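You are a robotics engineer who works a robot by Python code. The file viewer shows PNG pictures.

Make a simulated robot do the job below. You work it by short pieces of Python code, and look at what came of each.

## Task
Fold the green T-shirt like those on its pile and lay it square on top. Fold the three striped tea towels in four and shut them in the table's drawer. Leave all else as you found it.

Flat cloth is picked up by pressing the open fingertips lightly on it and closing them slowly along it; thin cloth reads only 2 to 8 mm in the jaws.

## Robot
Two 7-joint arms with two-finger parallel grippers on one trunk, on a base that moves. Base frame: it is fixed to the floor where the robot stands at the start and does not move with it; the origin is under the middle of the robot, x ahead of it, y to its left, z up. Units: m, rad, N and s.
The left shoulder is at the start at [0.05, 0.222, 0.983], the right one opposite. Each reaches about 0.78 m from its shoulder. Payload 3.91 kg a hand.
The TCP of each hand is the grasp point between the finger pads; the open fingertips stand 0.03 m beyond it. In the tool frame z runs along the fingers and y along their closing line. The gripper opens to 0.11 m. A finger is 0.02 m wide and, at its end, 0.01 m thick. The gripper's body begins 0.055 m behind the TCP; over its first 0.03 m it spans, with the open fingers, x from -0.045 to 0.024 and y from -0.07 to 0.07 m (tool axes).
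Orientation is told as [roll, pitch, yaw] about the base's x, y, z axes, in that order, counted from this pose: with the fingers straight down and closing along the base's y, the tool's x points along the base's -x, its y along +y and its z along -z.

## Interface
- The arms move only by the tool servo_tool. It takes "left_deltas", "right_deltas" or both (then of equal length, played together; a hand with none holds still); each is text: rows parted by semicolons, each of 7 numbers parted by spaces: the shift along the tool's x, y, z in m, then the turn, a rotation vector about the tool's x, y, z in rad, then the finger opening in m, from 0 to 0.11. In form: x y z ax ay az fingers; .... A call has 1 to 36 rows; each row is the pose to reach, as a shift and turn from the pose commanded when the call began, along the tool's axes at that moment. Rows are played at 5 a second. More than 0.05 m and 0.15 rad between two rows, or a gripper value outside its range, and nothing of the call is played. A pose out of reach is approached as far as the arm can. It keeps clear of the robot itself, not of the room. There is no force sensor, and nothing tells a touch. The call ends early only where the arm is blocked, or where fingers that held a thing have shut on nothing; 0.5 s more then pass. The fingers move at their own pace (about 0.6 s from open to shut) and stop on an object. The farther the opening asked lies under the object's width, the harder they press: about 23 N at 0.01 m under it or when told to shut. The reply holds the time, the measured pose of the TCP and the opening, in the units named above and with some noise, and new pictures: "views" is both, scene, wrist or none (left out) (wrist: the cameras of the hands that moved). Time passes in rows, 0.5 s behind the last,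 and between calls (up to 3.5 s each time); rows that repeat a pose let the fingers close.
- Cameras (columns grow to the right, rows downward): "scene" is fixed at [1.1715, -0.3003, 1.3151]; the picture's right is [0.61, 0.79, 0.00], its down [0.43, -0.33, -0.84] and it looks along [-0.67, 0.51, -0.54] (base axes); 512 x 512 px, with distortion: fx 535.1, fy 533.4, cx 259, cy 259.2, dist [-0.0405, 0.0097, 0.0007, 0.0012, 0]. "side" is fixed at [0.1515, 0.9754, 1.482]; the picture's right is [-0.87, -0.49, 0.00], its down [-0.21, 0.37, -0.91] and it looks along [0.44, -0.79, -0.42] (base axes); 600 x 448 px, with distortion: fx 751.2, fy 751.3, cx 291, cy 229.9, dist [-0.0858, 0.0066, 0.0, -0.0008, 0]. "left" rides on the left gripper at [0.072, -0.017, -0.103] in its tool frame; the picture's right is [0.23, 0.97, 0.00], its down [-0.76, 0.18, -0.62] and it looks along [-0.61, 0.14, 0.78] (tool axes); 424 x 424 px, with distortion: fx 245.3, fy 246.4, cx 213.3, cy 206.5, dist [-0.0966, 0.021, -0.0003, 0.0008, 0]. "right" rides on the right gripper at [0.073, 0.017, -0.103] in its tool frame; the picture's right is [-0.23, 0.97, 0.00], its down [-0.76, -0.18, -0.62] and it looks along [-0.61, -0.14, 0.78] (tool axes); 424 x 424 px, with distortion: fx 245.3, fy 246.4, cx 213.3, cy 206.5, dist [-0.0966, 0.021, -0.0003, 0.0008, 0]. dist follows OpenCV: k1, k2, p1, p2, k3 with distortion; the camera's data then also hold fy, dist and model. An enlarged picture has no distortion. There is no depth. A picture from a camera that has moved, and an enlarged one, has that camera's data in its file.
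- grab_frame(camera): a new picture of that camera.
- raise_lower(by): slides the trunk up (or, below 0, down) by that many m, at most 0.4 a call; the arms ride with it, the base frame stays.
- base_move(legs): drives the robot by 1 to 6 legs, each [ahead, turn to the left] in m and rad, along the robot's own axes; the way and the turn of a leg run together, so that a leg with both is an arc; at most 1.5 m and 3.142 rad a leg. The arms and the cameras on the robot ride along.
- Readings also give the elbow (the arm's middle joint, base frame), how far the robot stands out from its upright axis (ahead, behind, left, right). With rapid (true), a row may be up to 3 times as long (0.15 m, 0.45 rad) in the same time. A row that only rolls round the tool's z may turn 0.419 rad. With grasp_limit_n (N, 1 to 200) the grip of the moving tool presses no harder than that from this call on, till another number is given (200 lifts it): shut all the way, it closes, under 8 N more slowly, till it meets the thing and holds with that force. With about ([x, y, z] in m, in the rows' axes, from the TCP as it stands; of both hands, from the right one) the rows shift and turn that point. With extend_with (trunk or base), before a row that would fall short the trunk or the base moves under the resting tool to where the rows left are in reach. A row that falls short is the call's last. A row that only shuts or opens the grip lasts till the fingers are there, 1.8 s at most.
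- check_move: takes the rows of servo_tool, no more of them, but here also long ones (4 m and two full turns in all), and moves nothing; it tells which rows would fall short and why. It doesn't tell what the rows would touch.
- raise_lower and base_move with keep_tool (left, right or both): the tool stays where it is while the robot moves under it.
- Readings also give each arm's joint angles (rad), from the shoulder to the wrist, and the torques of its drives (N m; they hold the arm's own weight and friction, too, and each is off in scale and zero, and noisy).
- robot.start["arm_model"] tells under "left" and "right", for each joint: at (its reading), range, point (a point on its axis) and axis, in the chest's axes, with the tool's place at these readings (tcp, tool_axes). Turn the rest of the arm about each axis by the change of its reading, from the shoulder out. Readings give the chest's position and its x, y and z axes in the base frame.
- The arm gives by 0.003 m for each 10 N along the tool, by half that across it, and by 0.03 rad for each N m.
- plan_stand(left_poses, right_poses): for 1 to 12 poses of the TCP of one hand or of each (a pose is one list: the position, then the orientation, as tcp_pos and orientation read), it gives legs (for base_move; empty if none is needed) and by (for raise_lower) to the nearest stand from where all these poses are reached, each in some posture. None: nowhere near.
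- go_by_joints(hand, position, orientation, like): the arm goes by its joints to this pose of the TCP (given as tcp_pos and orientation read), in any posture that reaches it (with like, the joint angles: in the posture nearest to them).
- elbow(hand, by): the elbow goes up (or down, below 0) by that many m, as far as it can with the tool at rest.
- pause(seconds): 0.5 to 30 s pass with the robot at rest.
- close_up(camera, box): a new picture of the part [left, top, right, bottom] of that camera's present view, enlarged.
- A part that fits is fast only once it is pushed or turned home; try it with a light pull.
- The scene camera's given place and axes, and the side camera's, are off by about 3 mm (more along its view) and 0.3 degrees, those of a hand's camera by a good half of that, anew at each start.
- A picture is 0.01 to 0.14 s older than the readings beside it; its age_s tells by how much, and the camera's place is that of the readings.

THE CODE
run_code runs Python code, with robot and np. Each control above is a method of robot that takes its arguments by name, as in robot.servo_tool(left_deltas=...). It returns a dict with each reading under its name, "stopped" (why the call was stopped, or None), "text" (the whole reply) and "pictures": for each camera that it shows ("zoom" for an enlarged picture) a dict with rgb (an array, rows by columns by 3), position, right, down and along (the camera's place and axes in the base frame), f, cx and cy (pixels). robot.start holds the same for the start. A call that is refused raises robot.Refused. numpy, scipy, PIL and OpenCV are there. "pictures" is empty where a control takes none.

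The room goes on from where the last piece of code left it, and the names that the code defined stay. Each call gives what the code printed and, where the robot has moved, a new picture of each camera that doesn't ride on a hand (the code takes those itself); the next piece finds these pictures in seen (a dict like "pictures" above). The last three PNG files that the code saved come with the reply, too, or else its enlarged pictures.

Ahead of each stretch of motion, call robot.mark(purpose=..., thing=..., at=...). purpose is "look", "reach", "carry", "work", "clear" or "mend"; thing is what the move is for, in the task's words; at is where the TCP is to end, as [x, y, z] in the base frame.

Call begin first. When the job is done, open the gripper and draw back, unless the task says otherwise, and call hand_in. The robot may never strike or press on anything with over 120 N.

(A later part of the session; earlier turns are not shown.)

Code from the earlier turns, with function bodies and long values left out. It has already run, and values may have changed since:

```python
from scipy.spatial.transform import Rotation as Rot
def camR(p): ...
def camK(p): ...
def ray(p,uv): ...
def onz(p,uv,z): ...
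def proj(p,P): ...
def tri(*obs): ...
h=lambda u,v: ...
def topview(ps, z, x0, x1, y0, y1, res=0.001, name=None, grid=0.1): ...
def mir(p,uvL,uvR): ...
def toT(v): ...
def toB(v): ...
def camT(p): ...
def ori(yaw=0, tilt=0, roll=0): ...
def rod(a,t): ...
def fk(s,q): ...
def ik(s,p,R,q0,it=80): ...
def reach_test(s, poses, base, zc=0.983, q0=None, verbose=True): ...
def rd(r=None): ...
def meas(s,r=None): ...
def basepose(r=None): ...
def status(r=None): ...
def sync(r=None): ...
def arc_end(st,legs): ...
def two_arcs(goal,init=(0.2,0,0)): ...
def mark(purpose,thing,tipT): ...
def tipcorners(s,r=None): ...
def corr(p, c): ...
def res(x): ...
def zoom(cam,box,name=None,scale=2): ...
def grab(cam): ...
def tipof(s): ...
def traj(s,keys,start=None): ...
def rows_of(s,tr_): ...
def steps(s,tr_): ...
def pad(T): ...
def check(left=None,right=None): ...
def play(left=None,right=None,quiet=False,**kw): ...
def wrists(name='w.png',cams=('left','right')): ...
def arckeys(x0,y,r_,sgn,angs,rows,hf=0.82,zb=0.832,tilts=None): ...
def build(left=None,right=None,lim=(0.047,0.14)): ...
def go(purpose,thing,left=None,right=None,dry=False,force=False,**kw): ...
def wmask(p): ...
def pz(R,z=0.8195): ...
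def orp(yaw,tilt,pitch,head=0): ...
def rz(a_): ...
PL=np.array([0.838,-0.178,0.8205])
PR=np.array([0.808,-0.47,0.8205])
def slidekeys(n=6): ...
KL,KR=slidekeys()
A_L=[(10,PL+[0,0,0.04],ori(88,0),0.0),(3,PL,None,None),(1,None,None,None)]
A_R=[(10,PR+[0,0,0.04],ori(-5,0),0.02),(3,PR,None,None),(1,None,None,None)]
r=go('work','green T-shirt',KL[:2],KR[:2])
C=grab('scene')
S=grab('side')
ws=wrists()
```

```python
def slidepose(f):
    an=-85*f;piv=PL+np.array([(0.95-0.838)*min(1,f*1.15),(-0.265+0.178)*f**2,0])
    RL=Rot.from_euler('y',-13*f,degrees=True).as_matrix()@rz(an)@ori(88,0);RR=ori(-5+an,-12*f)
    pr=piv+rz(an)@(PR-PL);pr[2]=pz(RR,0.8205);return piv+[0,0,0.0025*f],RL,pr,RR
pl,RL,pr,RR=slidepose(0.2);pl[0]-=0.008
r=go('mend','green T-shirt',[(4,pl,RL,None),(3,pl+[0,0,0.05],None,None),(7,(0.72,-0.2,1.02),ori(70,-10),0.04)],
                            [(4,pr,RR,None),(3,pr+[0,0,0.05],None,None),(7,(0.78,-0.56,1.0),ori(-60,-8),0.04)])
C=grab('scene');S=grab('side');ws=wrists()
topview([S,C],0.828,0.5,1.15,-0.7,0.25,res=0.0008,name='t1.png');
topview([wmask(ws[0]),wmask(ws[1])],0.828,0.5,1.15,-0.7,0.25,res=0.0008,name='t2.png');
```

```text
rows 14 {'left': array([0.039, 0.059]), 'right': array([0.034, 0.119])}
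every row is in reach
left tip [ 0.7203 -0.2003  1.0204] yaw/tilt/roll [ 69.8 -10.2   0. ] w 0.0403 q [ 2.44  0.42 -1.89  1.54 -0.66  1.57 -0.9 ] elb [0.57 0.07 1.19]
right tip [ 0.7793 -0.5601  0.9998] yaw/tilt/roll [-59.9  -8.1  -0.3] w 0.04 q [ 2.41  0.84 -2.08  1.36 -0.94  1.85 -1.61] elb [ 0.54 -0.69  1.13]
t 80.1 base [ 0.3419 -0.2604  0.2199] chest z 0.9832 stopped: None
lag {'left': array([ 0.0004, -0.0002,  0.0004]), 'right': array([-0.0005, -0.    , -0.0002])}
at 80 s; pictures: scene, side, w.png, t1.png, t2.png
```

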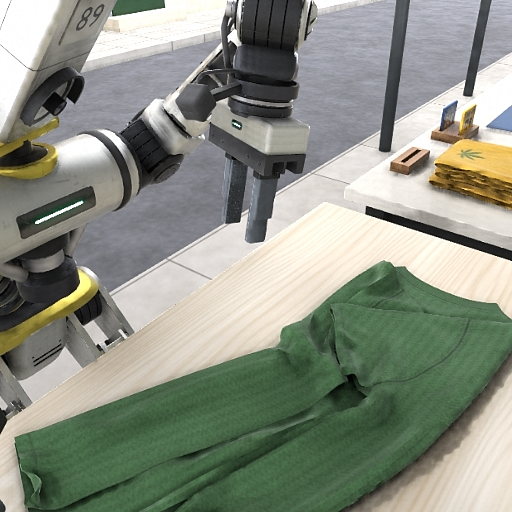

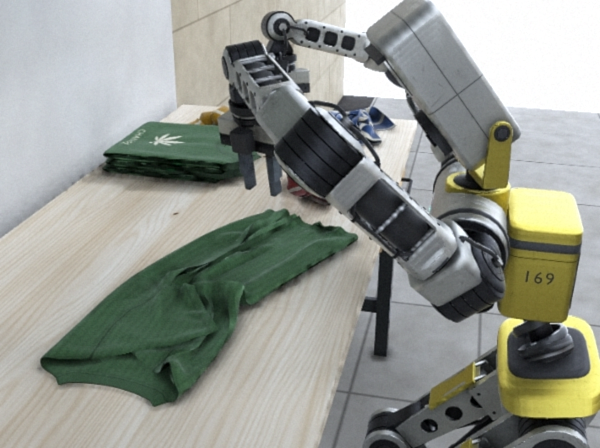

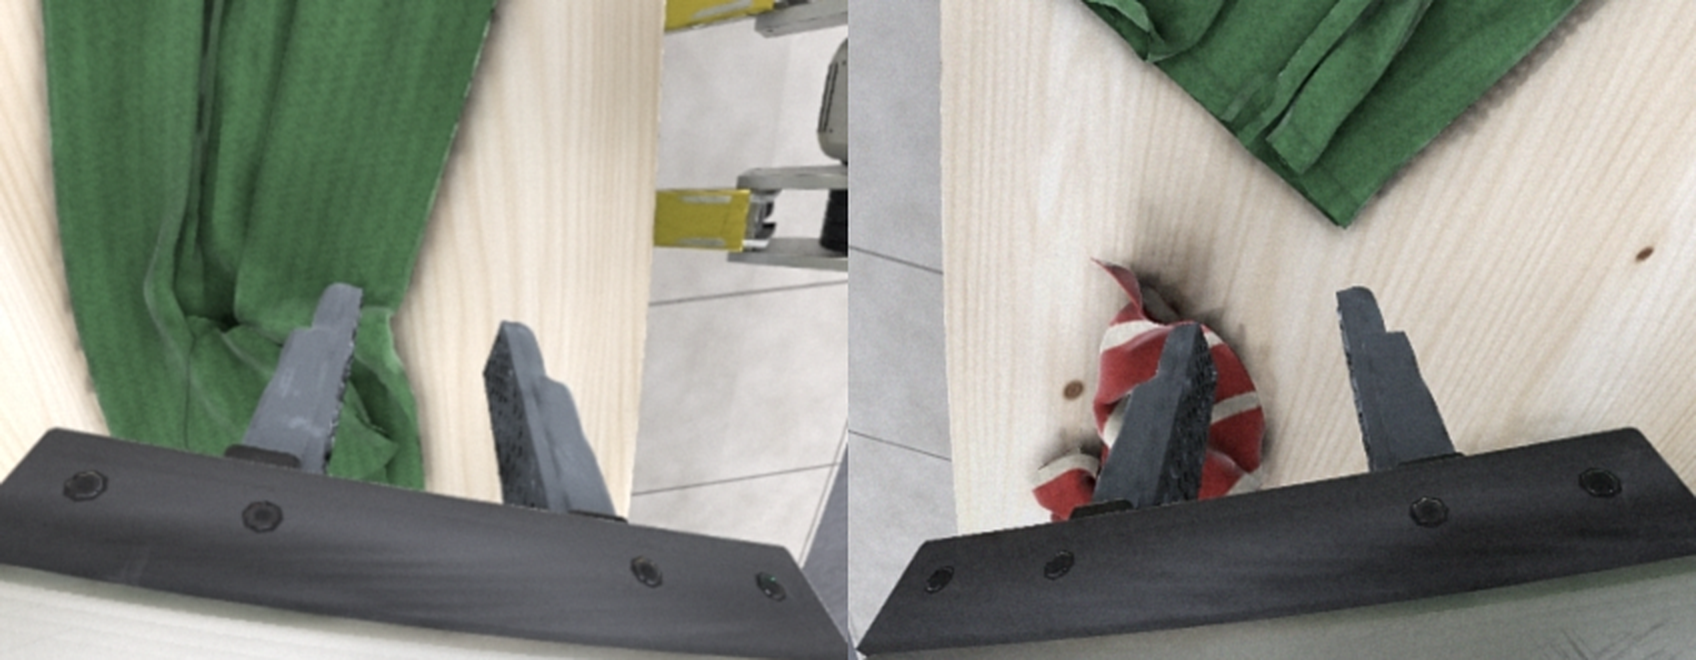

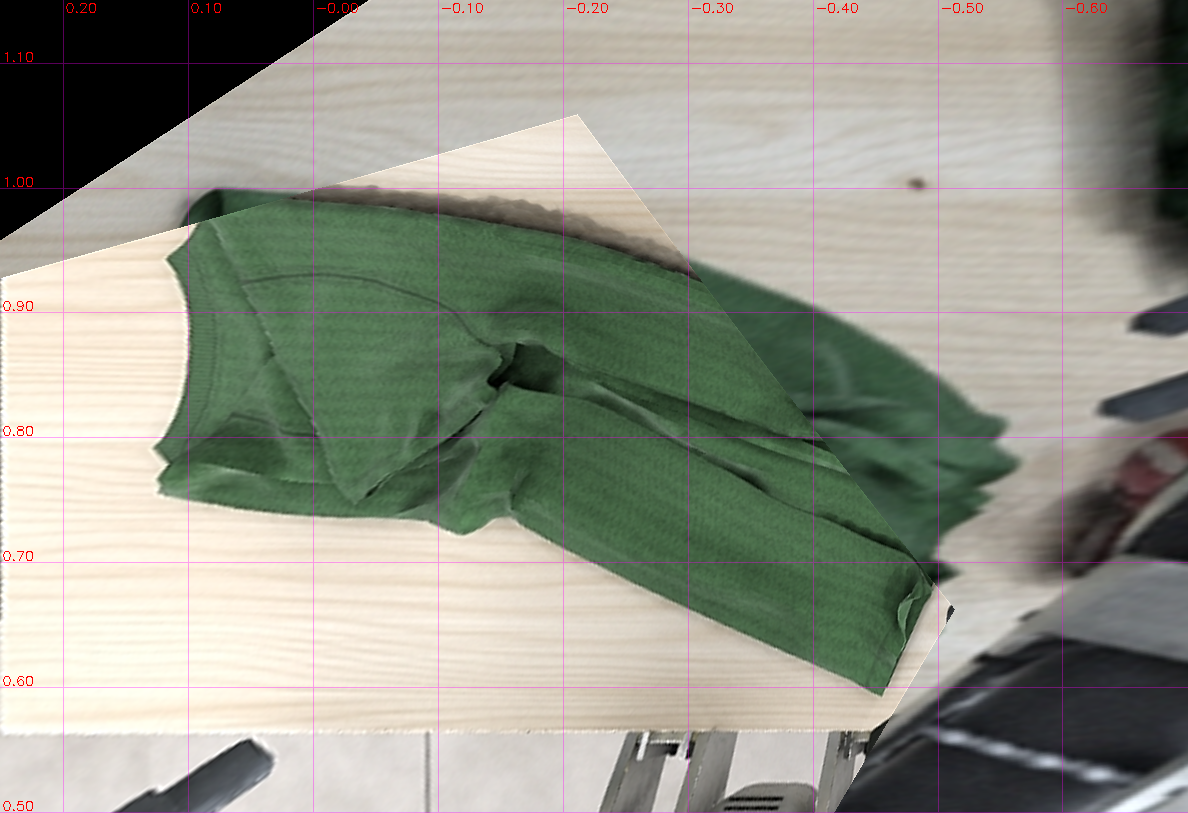

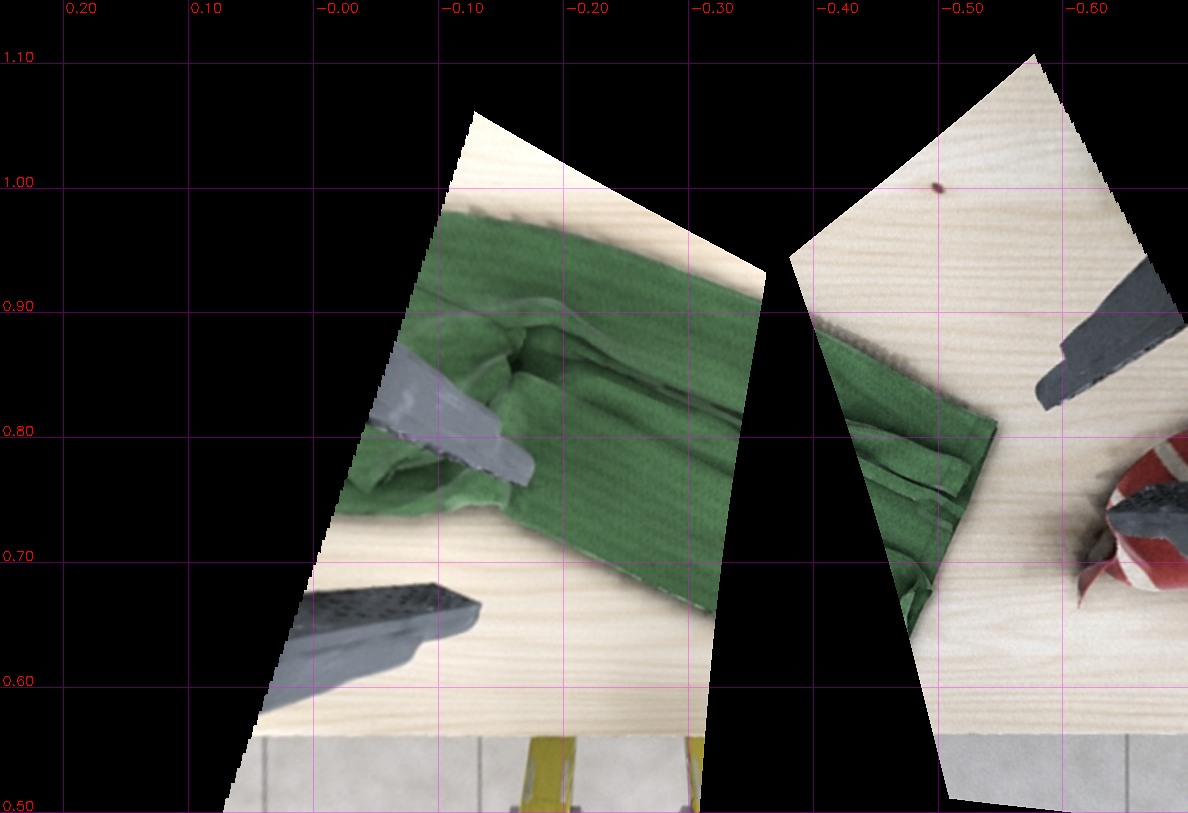

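```python
def edge_ori(axis_deg,side,pitch,tilt=0):
    # closing line along the axis; side=+1: yaw=axis+90, -1: yaw=axis-90; pitch>0: fingers lean along +axis
    return orp(90*side,tilt,pitch,axis_deg)
e_=np.array([0.922,-0.387,0]);a_=np.array([0.387,0.922,0])
HN=np.array([0.593,-0.455,0.8]) +0.022*e_;HF=np.array([0.812,-0.547,0.8])-0.022*e_
def pair(c,ang,half=0.098):
    e=np.array([np.sin(np.radians(ang)),-np.cos(np.radians(ang)),0]);c=np.array(c,float);return c-half*e,c+half*e
qL0=np.array(rd()['left_joint angles'])+[0,0,0,0,0,0,1.6];qR0=np.array(rd()['right_joint angles'])+[0,0,0,0,0,0,2.4]
for base,zc in [((0.342,-0.26,-15),1.15),((0.36,-0.265,-18),1.15)]:
    pl_=[(HN+[0,0,.022]+0.013*a_,edge_ori(67,1,5))];pr_=[(HF+[0,0,.022]+0.013*a_,edge_ori(67,1,5))]
    for c,an,pt in [((0.715,-0.48,1.0),73,5),((0.735,-0.455,1.2),78,5),((0.755,-0.38,1.15),78,0)]:
        l,r_=pair(c,an);pl_.append((l,edge_ori(an,1,pt)));pr_.append((r_,edge_ori(an,1,pt)))
    reach_test('left',pl_,base,zc,qL0);reach_test('right',pr_,base,zc,qR0);print()
for base,zc in [((0.40,-0.25,25),1.15),((0.40,-0.25,25),1.05)]:
    pl_=[];pr_=[]
    for c,an,pt in [((0.78,-0.27,1.12),78,0),((0.82,-0.06,0.85),78,-10)]:
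        l,r_=pair(c,an);pl_.append((l,edge_ori(an,1,pt)));pr_.append((r_,edge_ori(an,1,pt)))
    reach_test('left',pl_,base,zc,qL0);reach_test('right',pr_,base,zc,qR0);print()
```

```text
left [ 0.618 -0.452  0.822] err 0.000 [ 1.85 -0.37 -2.19  1.5  -1.19  0.99  1.52] elbow [ 0.67 -0.25  1.21]
left [ 0.621 -0.451  1.   ] err 0.000 [ 2.17 -0.21 -1.88  1.53 -0.93  1.31  1.49] elbow [ 0.66 -0.2   1.31]
left [ 0.639 -0.435  1.2  ] err 0.000 [ 2.41 -0.15 -1.69  1.15 -0.73  1.79  1.35] elbow [ 0.62 -0.17  1.37]
left [ 0.659 -0.36   1.15 ] err 0.000 [ 2.37  0.21 -1.73  1.64 -0.79  1.56  1.41] elbow [ 0.66 -0.07  1.36]
right [ 0.797 -0.526  0.822] err 0.000 [ 1.73  0.44 -2.21  1.41 -1.25  0.97  0.96] elbow [ 0.57 -0.67  1.18]
right [ 0.809 -0.509  1.   ] err 0.000 [ 2.02  0.43 -2.06  1.38 -1.05  1.33  0.83] elbow [ 0.55 -0.66  1.26]
right [ 0.831 -0.475  1.2  ] err 0.000 [ 2.2   0.11 -1.91  0.71 -0.89  1.84  0.56] elbow [ 0.57 -0.57  1.32]
right [ 0.851 -0.4    1.15 ] err 0.000 [ 2.12 -0.11 -1.94  0.63 -0.91  1.78  0.65] elbow [ 0.59 -0.5   1.3 ]

left [ 0.618 -0.452  0.822] err 0.000 [ 1.92 -0.37 -2.23  1.6  -1.14  0.9   1.6 ] elbow [ 0.68 -0.27  1.23]
left [ 0.621 -0.451  1.   ] err 0.000 [ 2.24 -0.17 -1.92  1.64 -0.88  1.24  1.55] elbow [ 0.67 -0.21  1.32]
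left [ 0.639 -0.435  1.2  ] err 0.000 [ 2.47 -0.08 -1.73  1.27 -0.66  1.74  1.42] elbow [ 0.64 -0.17  1.38]
left [ 0.659 -0.36   1.15 ] err 0.000 [ 2.44  0.27 -1.77  1.74 -0.73  1.51  1.47] elbow [ 0.68 -0.07  1.37]
right [ 0.797 -0.526  0.822] err 0.000 [ 1.73  0.4  -2.2   1.44 -1.26  0.96  0.99] elbow [ 0.57 -0.67  1.18]
right [ 0.809 -0.509  1.   ] err 0.000 [ 2.03  0.39 -2.04  1.42 -1.05  1.31  0.85] elbow [ 0.55 -0.66  1.27]
right [ 0.831 -0.475  1.2  ] err 0.000 [ 2.22  0.09 -1.89  0.78 -0.87  1.82  0.59] elbow [ 0.57 -0.57  1.32]
right [ 0.851 -0.4    1.15 ] err 0.000 [ 2.14 -0.13 -1.92  0.69 -0.9   1.76  0.68] elbow [ 0.59 -0.51  1.3 ]

left [ 0.684 -0.25   1.12 ] err 0.000 [ 2.49 -0.13 -1.73  1.57 -0.64  1.38  0.87] elbow [ 0.54 -0.    1.38]
left [ 0.724 -0.04   0.85 ] err 0.000 [ 1.95  0.3  -2.32  1.82 -1.12  0.8   0.51] elbow [0.57 0.16 1.24]
right [ 0.876 -0.29   1.12 ] err 0.000 [ 2.46  0.8  -2.14  1.73 -0.98  1.62  1.41] elbow [ 0.76 -0.55  1.31]
right [ 0.916 -0.08   0.85 ] err 0.000 [ 1.67 -0.03 -2.22  0.83 -1.06  1.35  1.37] elbow [ 0.8  -0.28  1.17]

left [ 0.684 -0.25   1.12 ] err 0.000 [ 2.59 -0.14 -1.65  1.28 -0.54  1.66  0.77] elbow [ 0.52 -0.02  1.3 ]
left [ 0.724 -0.04   0.85 ] err 0.000 [ 2.09  0.41 -2.14  1.86 -1.01  1.05  0.5 ] elbow [0.53 0.17 1.18]
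right [ 0.876 -0.29   1.12 ] err 0.000 [ 2.56  0.68 -2.07  1.45 -0.87  1.85  1.32] elbow [ 0.74 -0.53  1.25]
right [ 0.916 -0.08   0.85 ] err 0.000 [ 1.87  0.   -2.19  0.89 -0.97  1.49  1.36] elbow [ 0.79 -0.29  1.13]
at 80 s; pictures: none, as the robot has not moved
```

```python
mark('reach','green T-shirt',[0.72,-0.33,1.05])
r=robot.base_move(legs=[[0.015,-0.335]]);rd(r)
r=robot.raise_lower(by=0.165);status(r);sync()
RH=edge_ori(67,1,5)
r=go('reach','green T-shirt',[(6,(0.66,-0.40,1.05),ori(105,-5),None),(8,HN+[0,0,0.075]+0.013*a_,RH,0.044)],
   [(6,(0.77,-0.62,1.05),ori(-141,-4),None),(8,HF+[0,0,0.075]+0.013*a_,RH,0.044)])
ws=wrists()
```

```text
left tip [ 0.7334 -0.3321  1.185 ] yaw/tilt/roll [ 50.4 -10.2   0. ] w 0.0403 q [ 2.43  0.43 -1.89  1.54 -0.67  1.57 -0.89] elb [ 0.68 -0.03  1.36]
right tip [ 0.6699 -0.6918  1.164 ] yaw/tilt/roll [-79.4  -8.1  -0.3] w 0.04 q [ 2.4   0.85 -2.07  1.36 -0.94  1.85 -1.61] elb [ 0.4  -0.73  1.3 ]
t 84.4 base [  0.3522  -0.2615 -19.0315] chest z 1.1478 stopped: None
rows 18 {'left': array([0.028, 0.124]), 'right': array([0.03, 0.14])}
every row is in reach
left tip [ 0.6185 -0.4512  0.8752] yaw/tilt/roll [156.9   0.1  -5.1] w 0.0434 q [ 1.79 -0.18 -1.93  1.64 -1.35  1.26  1.66] elb [ 0.72 -0.23  1.2 ]
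right tip [ 0.7968 -0.5261  0.8758] yaw/tilt/roll [157.    0.1  -5.1] w 0.0432 q [ 1.87  0.37 -2.23  1.44 -1.12  1.03  0.92] elb [ 0.56 -0.66  1.22]
t 89.8 base [  0.3522  -0.2615 -19.0315] chest z 1.1473 stopped: None
lag {'left': array([0.0002, 0.0002, 0.0002]), 'right': array([0.0001, 0.0004, 0.0008])}
at 90 s; pictures: scene, side, w.png
```

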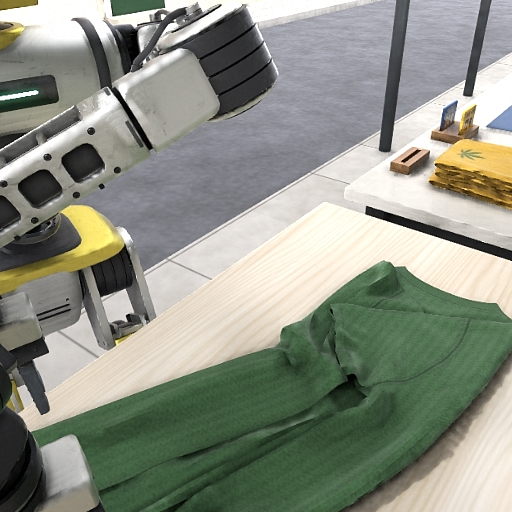

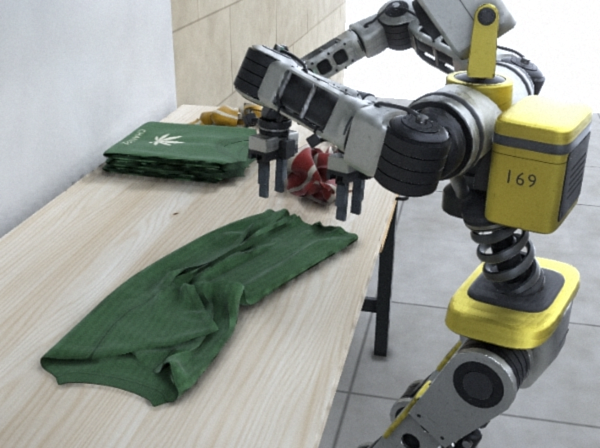

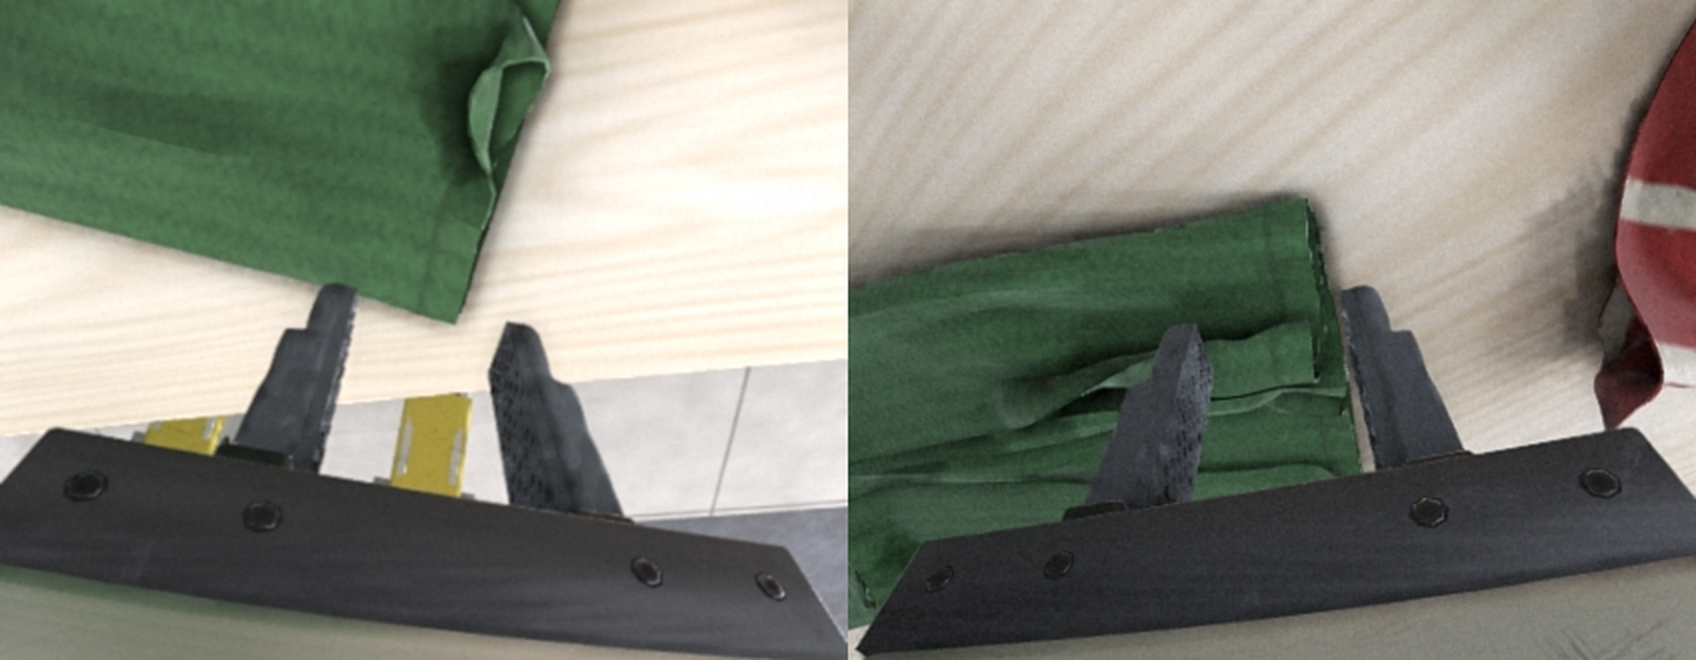

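```python
cn=onz(ws[0],h(457,323),0.823);cf=onz(ws[1],h(1308-848,200),0.828);cf2=onz(ws[1],h(1338-848,300),0.821);print(cn,cf,cf2)
pn=cn+0.02*e_+0.014*a_;pf=cf-0.018*e_;pf+= a_*((cf2-pf)@a_)+0.016*a_;pn[2]=pf[2]=0.8205;print(pn,pf)
def edgekeys(p,ax,w=0.044,up=0.035):
    return [(4,p,None,w),(1,None,None,None),(5,p+ax*(w-0.013)/2,None,0.013),(2,p+ax*(w-0.006)/2,None,0.0),(1,None,None,0.0),(3,p+ax*(w-0.006)/2+[0,0,up],None,None)]
r=go('work','green T-shirt',edgekeys(pn,a_),edgekeys(pf,a_))
ws=wrists();zd=zoom('side',[240,180,380,270],'z1.png',2)
```

```text
[ 0.5949 -0.4571  0.823 ] [ 0.8132 -0.5471  0.828 ] [ 0.7716 -0.5336  0.821 ]
[ 0.6188 -0.452   0.8205] [ 0.8013 -0.5288  0.8205]
rows 16 {'left': array([0.019, 0.   ]), 'right': array([0.019, 0.   ])}
every row is in reach
left tip [ 0.626  -0.4335  0.8565] yaw/tilt/roll [156.9  -0.1  -5.2] w 0.0044 q [ 1.77 -0.13 -1.98  1.7  -1.41  1.21  1.68] elb [ 0.73 -0.22  1.2 ]
right tip [ 0.8079 -0.5105  0.8564] yaw/tilt/roll [157.    0.2  -5.1] w 0.0049 q [ 1.78  0.33 -2.16  1.37 -1.18  1.04  0.95] elb [ 0.57 -0.65  1.2 ]
t 93.4 base [  0.3522  -0.2615 -19.0315] chest z 1.149 stopped: None
lag {'left': array([-0.0002,  0.0008,  0.001 ]), 'right': array([-0.0007,  0.0006,  0.0009])}
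at 93 s; pictures: scene, side, w.png, z1.png
```

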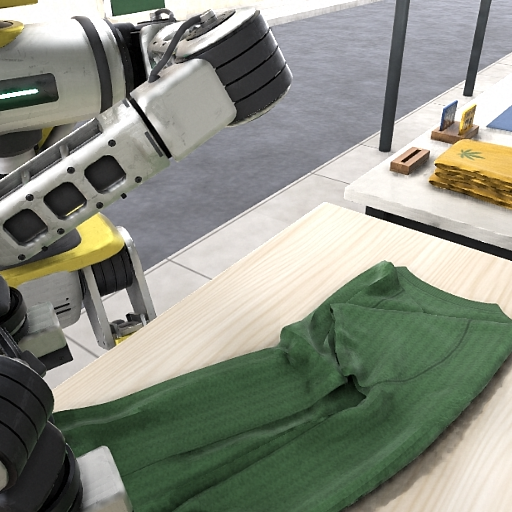

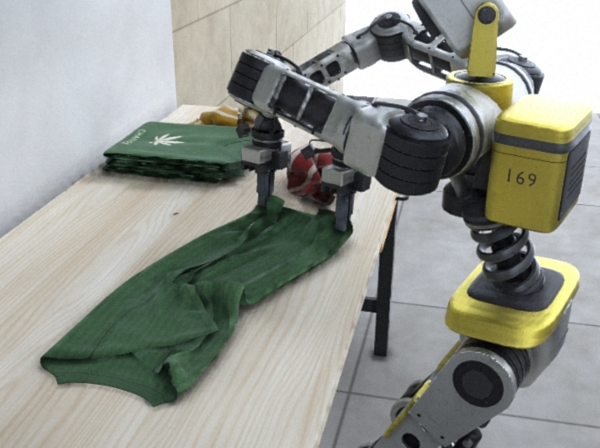

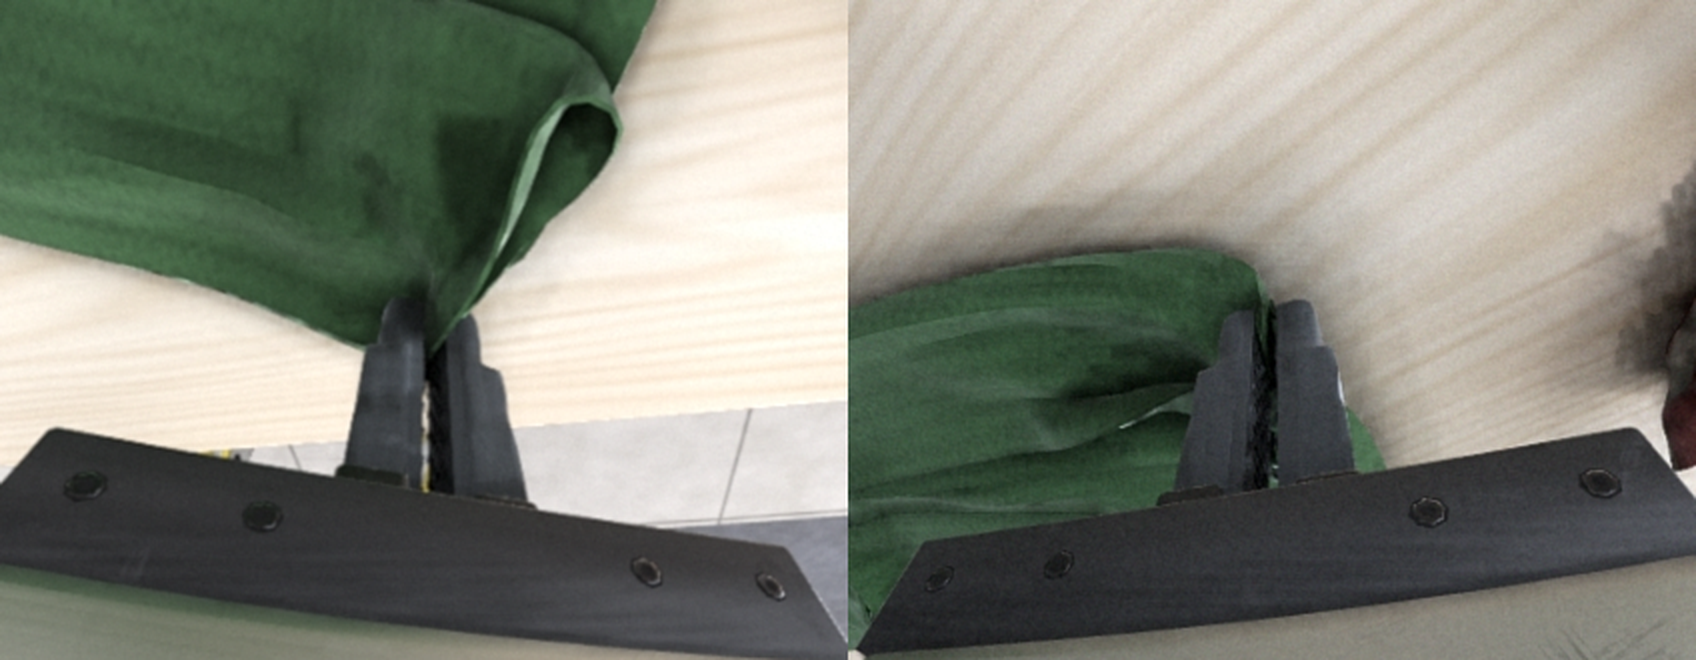

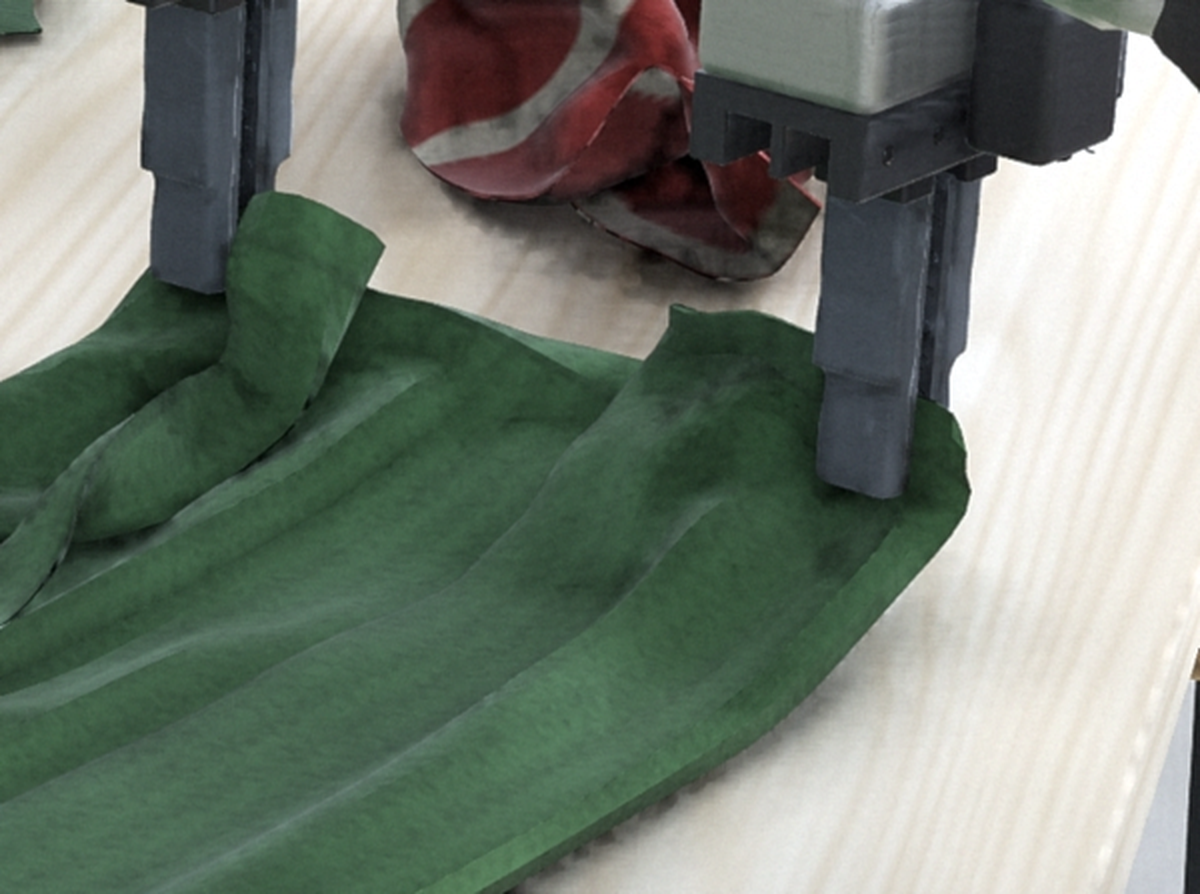

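```python
def pairkeys(lst,half=0.1,side=(1,1)):
    KL,KR=[],[]
    for it in lst:
        n,c,an,pt=it[:4];hf=it[4] if len(it)>4 else half
        l,r_=pair(c,an,hf);KL.append((n,l,edge_ori(an,side[0],pt),None));KR.append((n,r_,edge_ori(an,side[1],pt),None))
    return KL,KR
KL,KR=pairkeys([(4,(0.712,-0.50,0.93),71,10,0.101),(5,(0.722,-0.495,1.06),76,10,0.104),(6,(0.735,-0.465,1.2),78,8,0.104)])
r=go('work','green T-shirt',KL,KR)
C=grab('scene');S=grab('side')
topview([S,C],0.828,0.5,1.15,-0.7,0.25,res=0.0008,name='t1.png');zd=zoom('side',[100,60,400,380],'z1.png',2)
```

```text
rows 15 {'left': array([0.031, 0.032]), 'right': array([0.032, 0.032])}
every row is in reach
left tip [ 0.6327 -0.4432  1.2005] yaw/tilt/roll [167.9  -0.1  -8.1] w 0.0044 q [ 2.37 -0.14 -1.6   1.16 -0.8   1.88  1.48] elb [ 0.65 -0.19  1.36]
right tip [ 0.8366 -0.4865  1.2011] yaw/tilt/roll [168.2  -0.1  -8.2] w 0.0049 q [ 2.17  0.06 -1.86  0.62 -0.88  1.85  0.49] elb [ 0.57 -0.56  1.31]
t 96.7 base [  0.3522  -0.2615 -19.0315] chest z 1.1478 stopped: None
lag {'left': array([-0.0006,  0.0001,  0.0005]), 'right': array([-0.0002,  0.    ,  0.0011])}
at 97 s; pictures: scene, side, t1.png, z1.png
```

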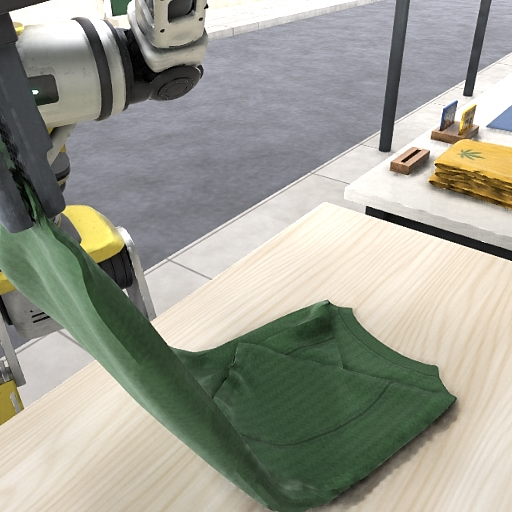

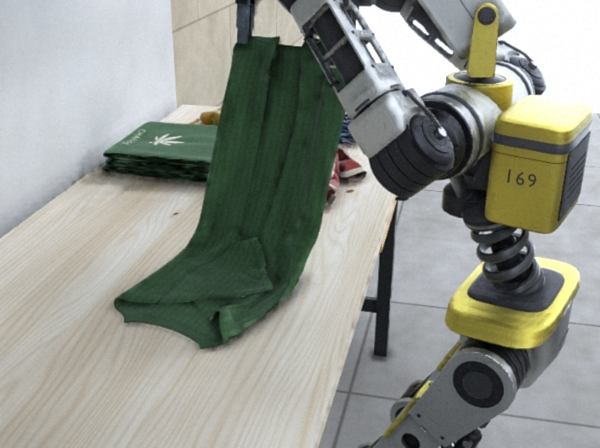

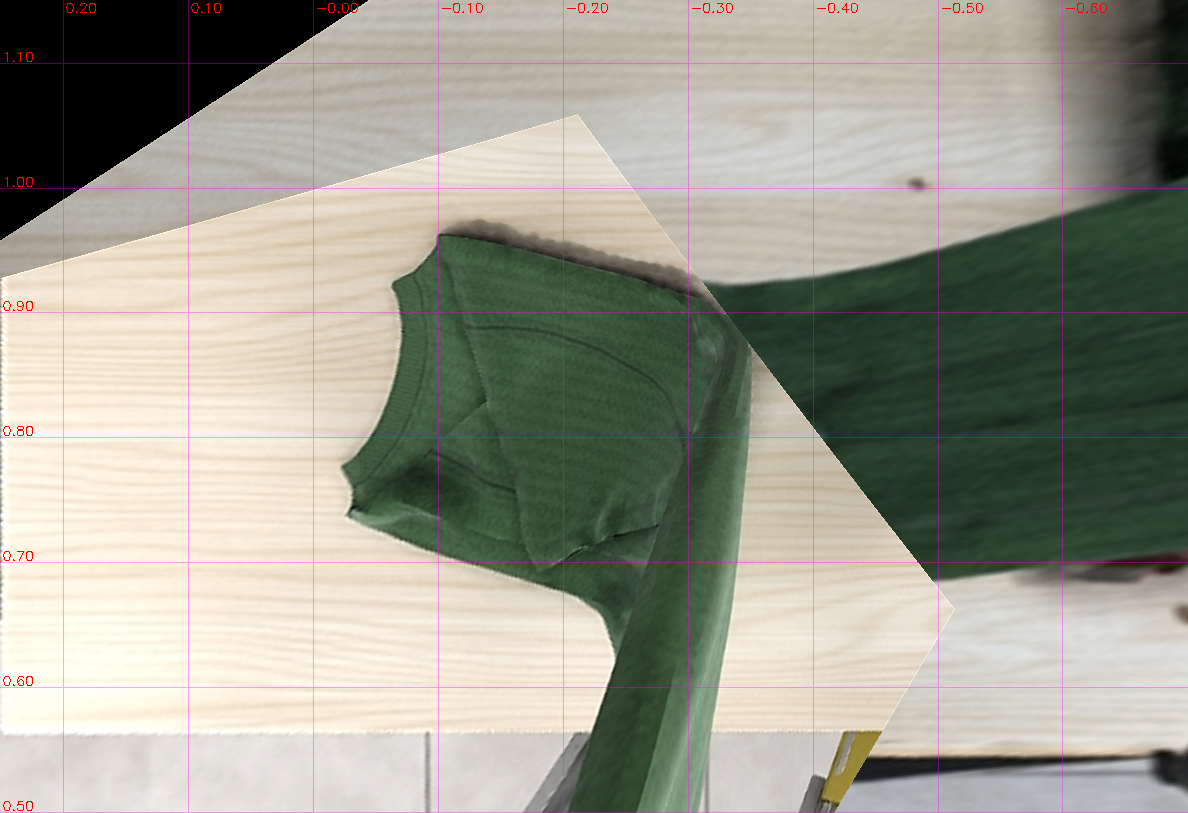

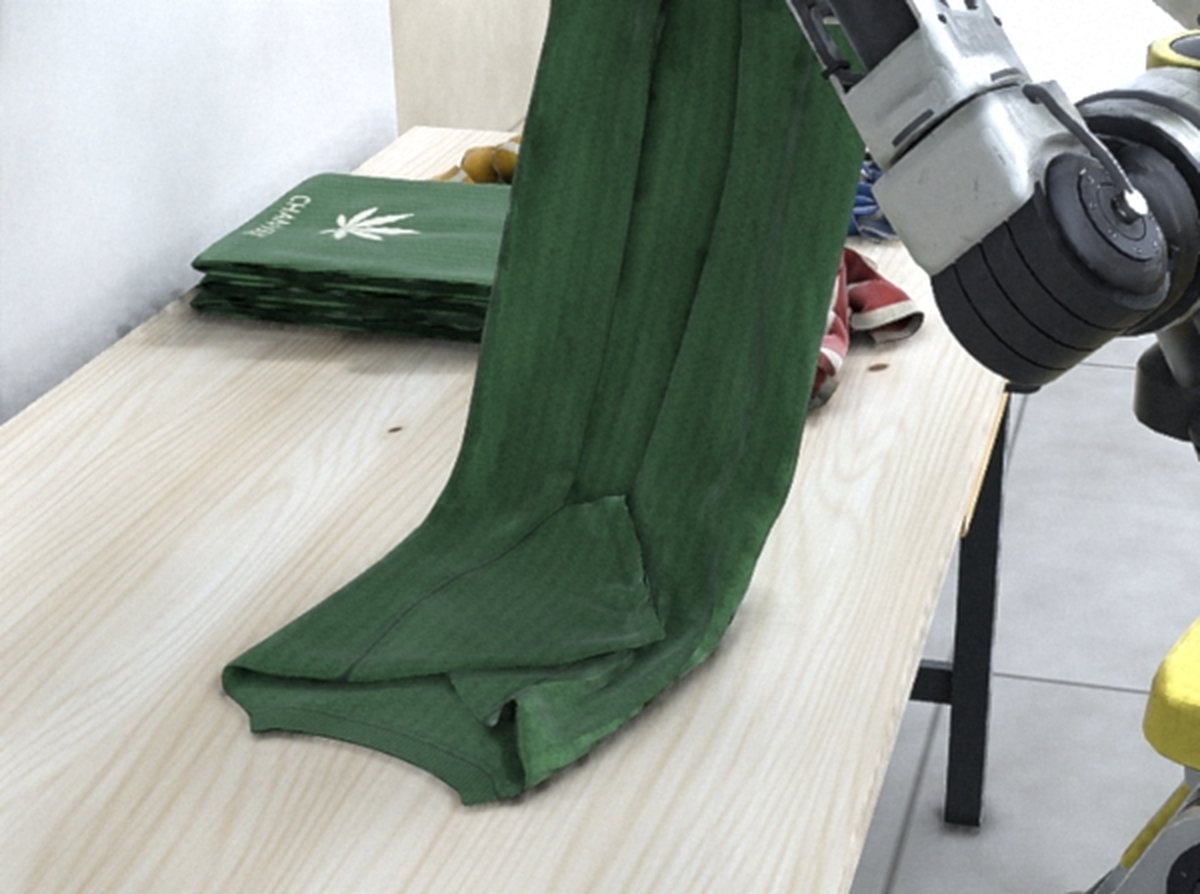

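```python
AX=74.5;a_=np.array([np.cos(np.radians(AX)),np.sin(np.radians(AX)),0]);e_=np.array([a_[1],-a_[0],0])
F=np.array([0.76,-0.398,0])
def at(s,z): return F+s*a_+[0,0,z]
KL,KR=pairkeys([(5,at(-0.03,1.115),AX,5,0.104),(4,at(0.055,1.095),AX,0,0.104)])
b2=arc_end(basepose(),[(0.05,0.8)]);print(b2)
L2,R2=pairkeys([(1,at(0.055,1.095),AX,0),(1,at(0.2,0.99),AX,-5),(1,at(0.305,0.85),AX,-10)],0.104)
reach_test('left',[k[1:3] for k in L2],b2,1.148,rd()['left_joint angles']);reach_test('right',[k[1:3] for k in R2],b2,1.148,rd()['right_joint angles'])
r=go('work','green T-shirt',KL,KR)
if r:
    r=robot.base_move(legs=[[0.05,0.8]],keep_tool='both');status(r);sync()
    C=grab('scene');S=grab('side')
    topview([S,C],0.828,0.5,1.15,-0.7,0.25,res=0.0008,name='t1.png');zd=zoom('side',[100,60,400,380],'z1.png',2)
```

```text
[ 0.4008 -0.2582 26.8051]
left [ 0.674 -0.317  1.095] err 0.000 [ 2.21 -0.33 -1.46  1.46 -0.96  1.54  1.07] elbow [ 0.59 -0.04  1.31]
left [ 0.713 -0.177  0.99 ] err 0.000 [ 1.94  0.09 -1.71  1.79 -1.18  1.33  0.89] elbow [0.59 0.1  1.25]
left [ 0.741 -0.076  0.85 ] err 0.000 [ 1.65  0.32 -1.94  1.71 -1.38  1.12  0.57] elbow [0.57 0.16 1.16]
right [ 0.875 -0.373  1.095] err 0.000 [ 2.56  1.11 -2.2   1.9  -1.11  1.72  1.42] elbow [ 0.74 -0.62  1.26]
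right [ 0.914 -0.233  0.99 ] err 0.000 [ 2.15  0.6  -2.22  1.6  -1.1   1.39  1.51] elbow [ 0.81 -0.47  1.28]
right [ 0.942 -0.132  0.85 ] err 0.000 [ 1.71  0.16 -2.23  0.98 -1.1   1.32  1.41] elbow [ 0.82 -0.33  1.18]
rows 9 {'left': array([0.03 , 0.025]), 'right': array([0.03 , 0.025])}
every row is in reach
left tip [ 0.6738 -0.3164  1.0954] yaw/tilt/roll [164.4   0.2   0. ] w 0.0044 q [ 2.21  0.45 -1.66  1.95 -0.96  1.55  1.52] elb [ 0.72 -0.03  1.31]
right tip [ 0.8753 -0.3722  1.0956] yaw/tilt/roll [164.4  -0.1  -0.2] w 0.0047 q [ 1.99 -0.32 -1.92  0.41 -0.97  1.75  0.65] elb [ 0.61 -0.46  1.25]
t 99.3 base [  0.3522  -0.2615 -19.0315] chest z 1.1478 stopped: None
lag {'left': array([-0.0006,  0.0008,  0.0004]), 'right': array([0.0003, 0.0005, 0.0006])}
left tip [ 0.6741 -0.316   1.0959] yaw/tilt/roll [164.8  -0.4   0. ] w 0.0044 q [ 2.19 -0.29 -1.46  1.5  -0.98  1.54  1.12] elb [ 0.6  -0.04  1.31]
right tip [ 0.875  -0.3714  1.0959] yaw/tilt/roll [164.8   0.3  -0.1] w 0.0047 q [ 2.56  1.02 -2.24  1.85 -1.07  1.66  1.38] elb [ 0.73 -0.62  1.28]
t 109.1 base [ 0.4008 -0.2585 24.456 ] chest z 1.1482 stopped: stopped in leg 1: the robot was blocked (the scanner: something stands in the base's way); the commanded pose is now the measured one
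at 109 s; pictures: scene, side, t1.png, z1.png
```

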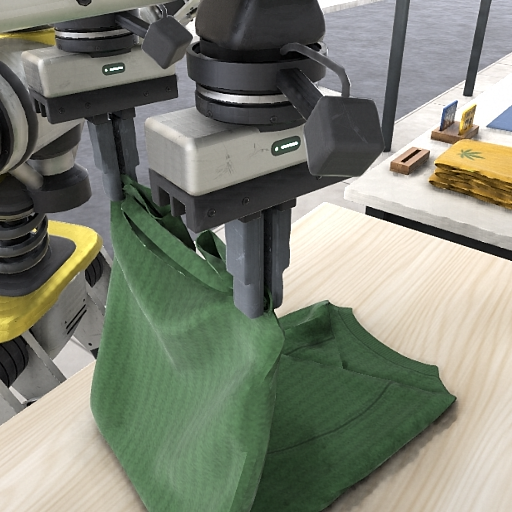

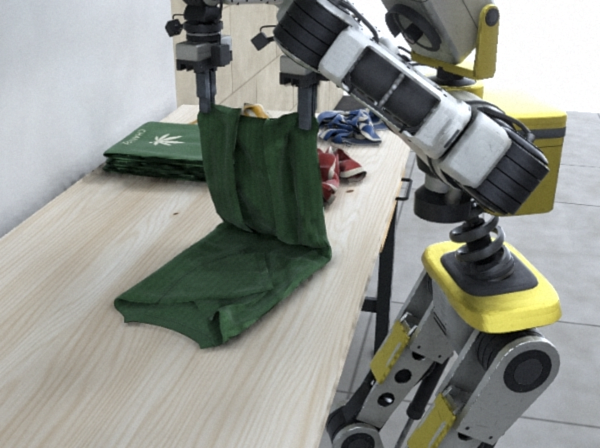

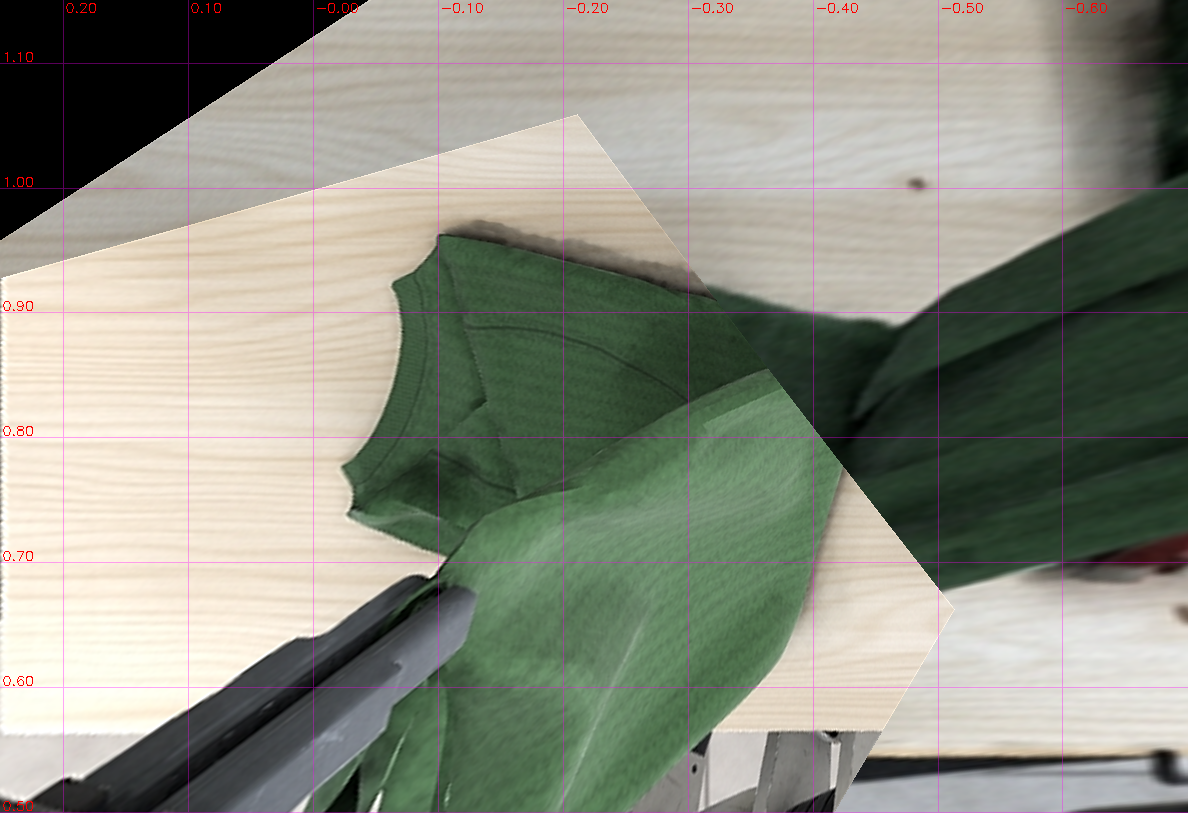

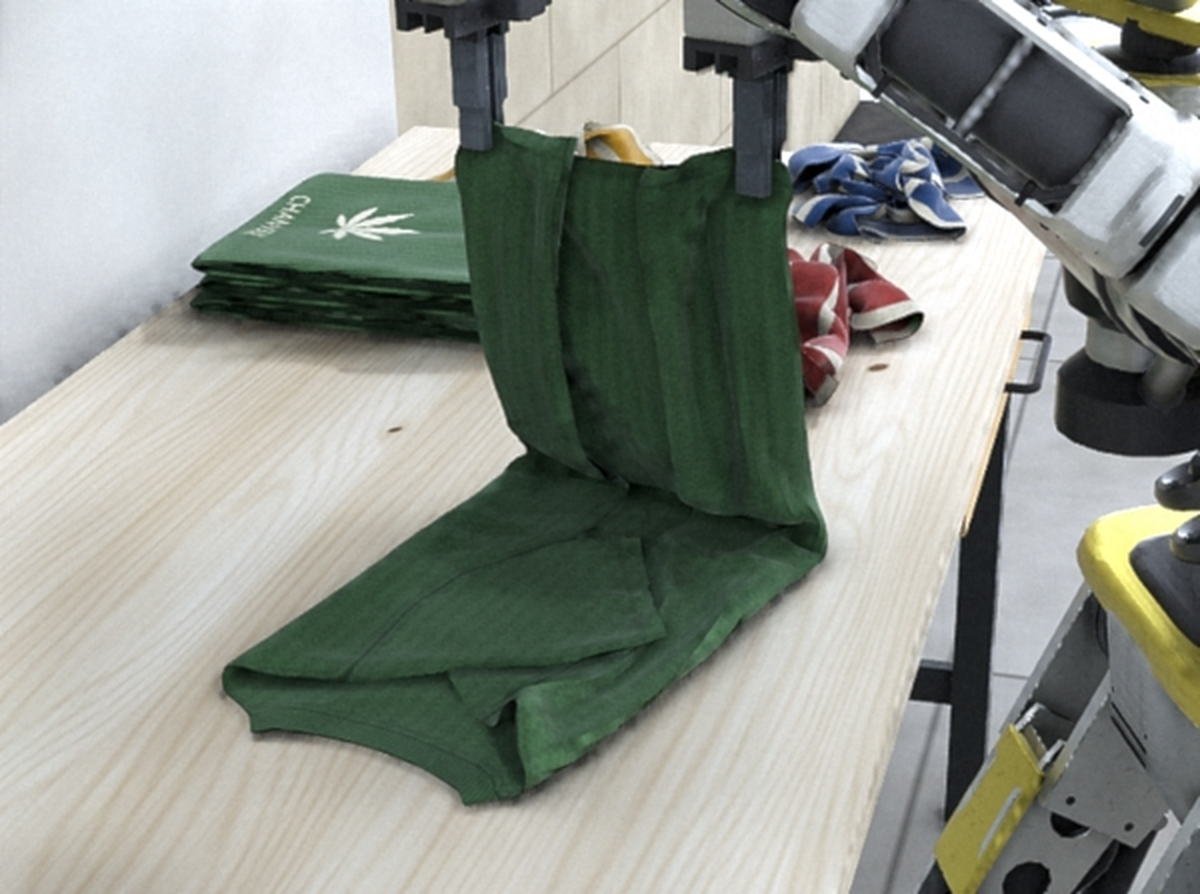

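```python
KL,KR=pairkeys([(3,at(0.135,1.058),AX,-3,0.104),(3,at(0.215,0.99),AX,-7,0.104),(3,at(0.275,0.915),AX,-11,0.104),(4,at(0.305,0.852),AX,-14,0.104)])
r=go('work','green T-shirt',KL,KR)
C=grab('scene');S=grab('side');ws=wrists()
topview([S,C],0.832,0.5,1.15,-0.7,0.25,res=0.0008,name='t1.png');zd=zoom('side',[100,190,360,385],'z1.png',2)
```

```text
rows 13 {'left': array([0.037, 0.024]), 'right': array([0.037, 0.024])}
every row is in reach
left tip [ 0.741  -0.0764  0.8521] yaw/tilt/roll [164.4   0.1  13.9] w 0.0044 q [ 1.58  0.42 -1.86  1.73 -1.39  1.16  0.54] elb [0.57 0.18 1.15]
right tip [ 0.9417 -0.1324  0.8519] yaw/tilt/roll [164.4  -0.1  13.9] w 0.0047 q [ 1.64  0.03 -2.18  0.78 -1.13  1.45  1.34] elb [ 0.81 -0.31  1.16]
t 112.1 base [ 0.4008 -0.2585 24.456 ] chest z 1.1485 stopped: None
lag {'left': array([-0.0002, -0.0002,  0.0001]), 'right': array([-0.0001, -0.0005, -0.0001])}
at 112 s; pictures: scene, side, w.png, t1.png, z1.png
```

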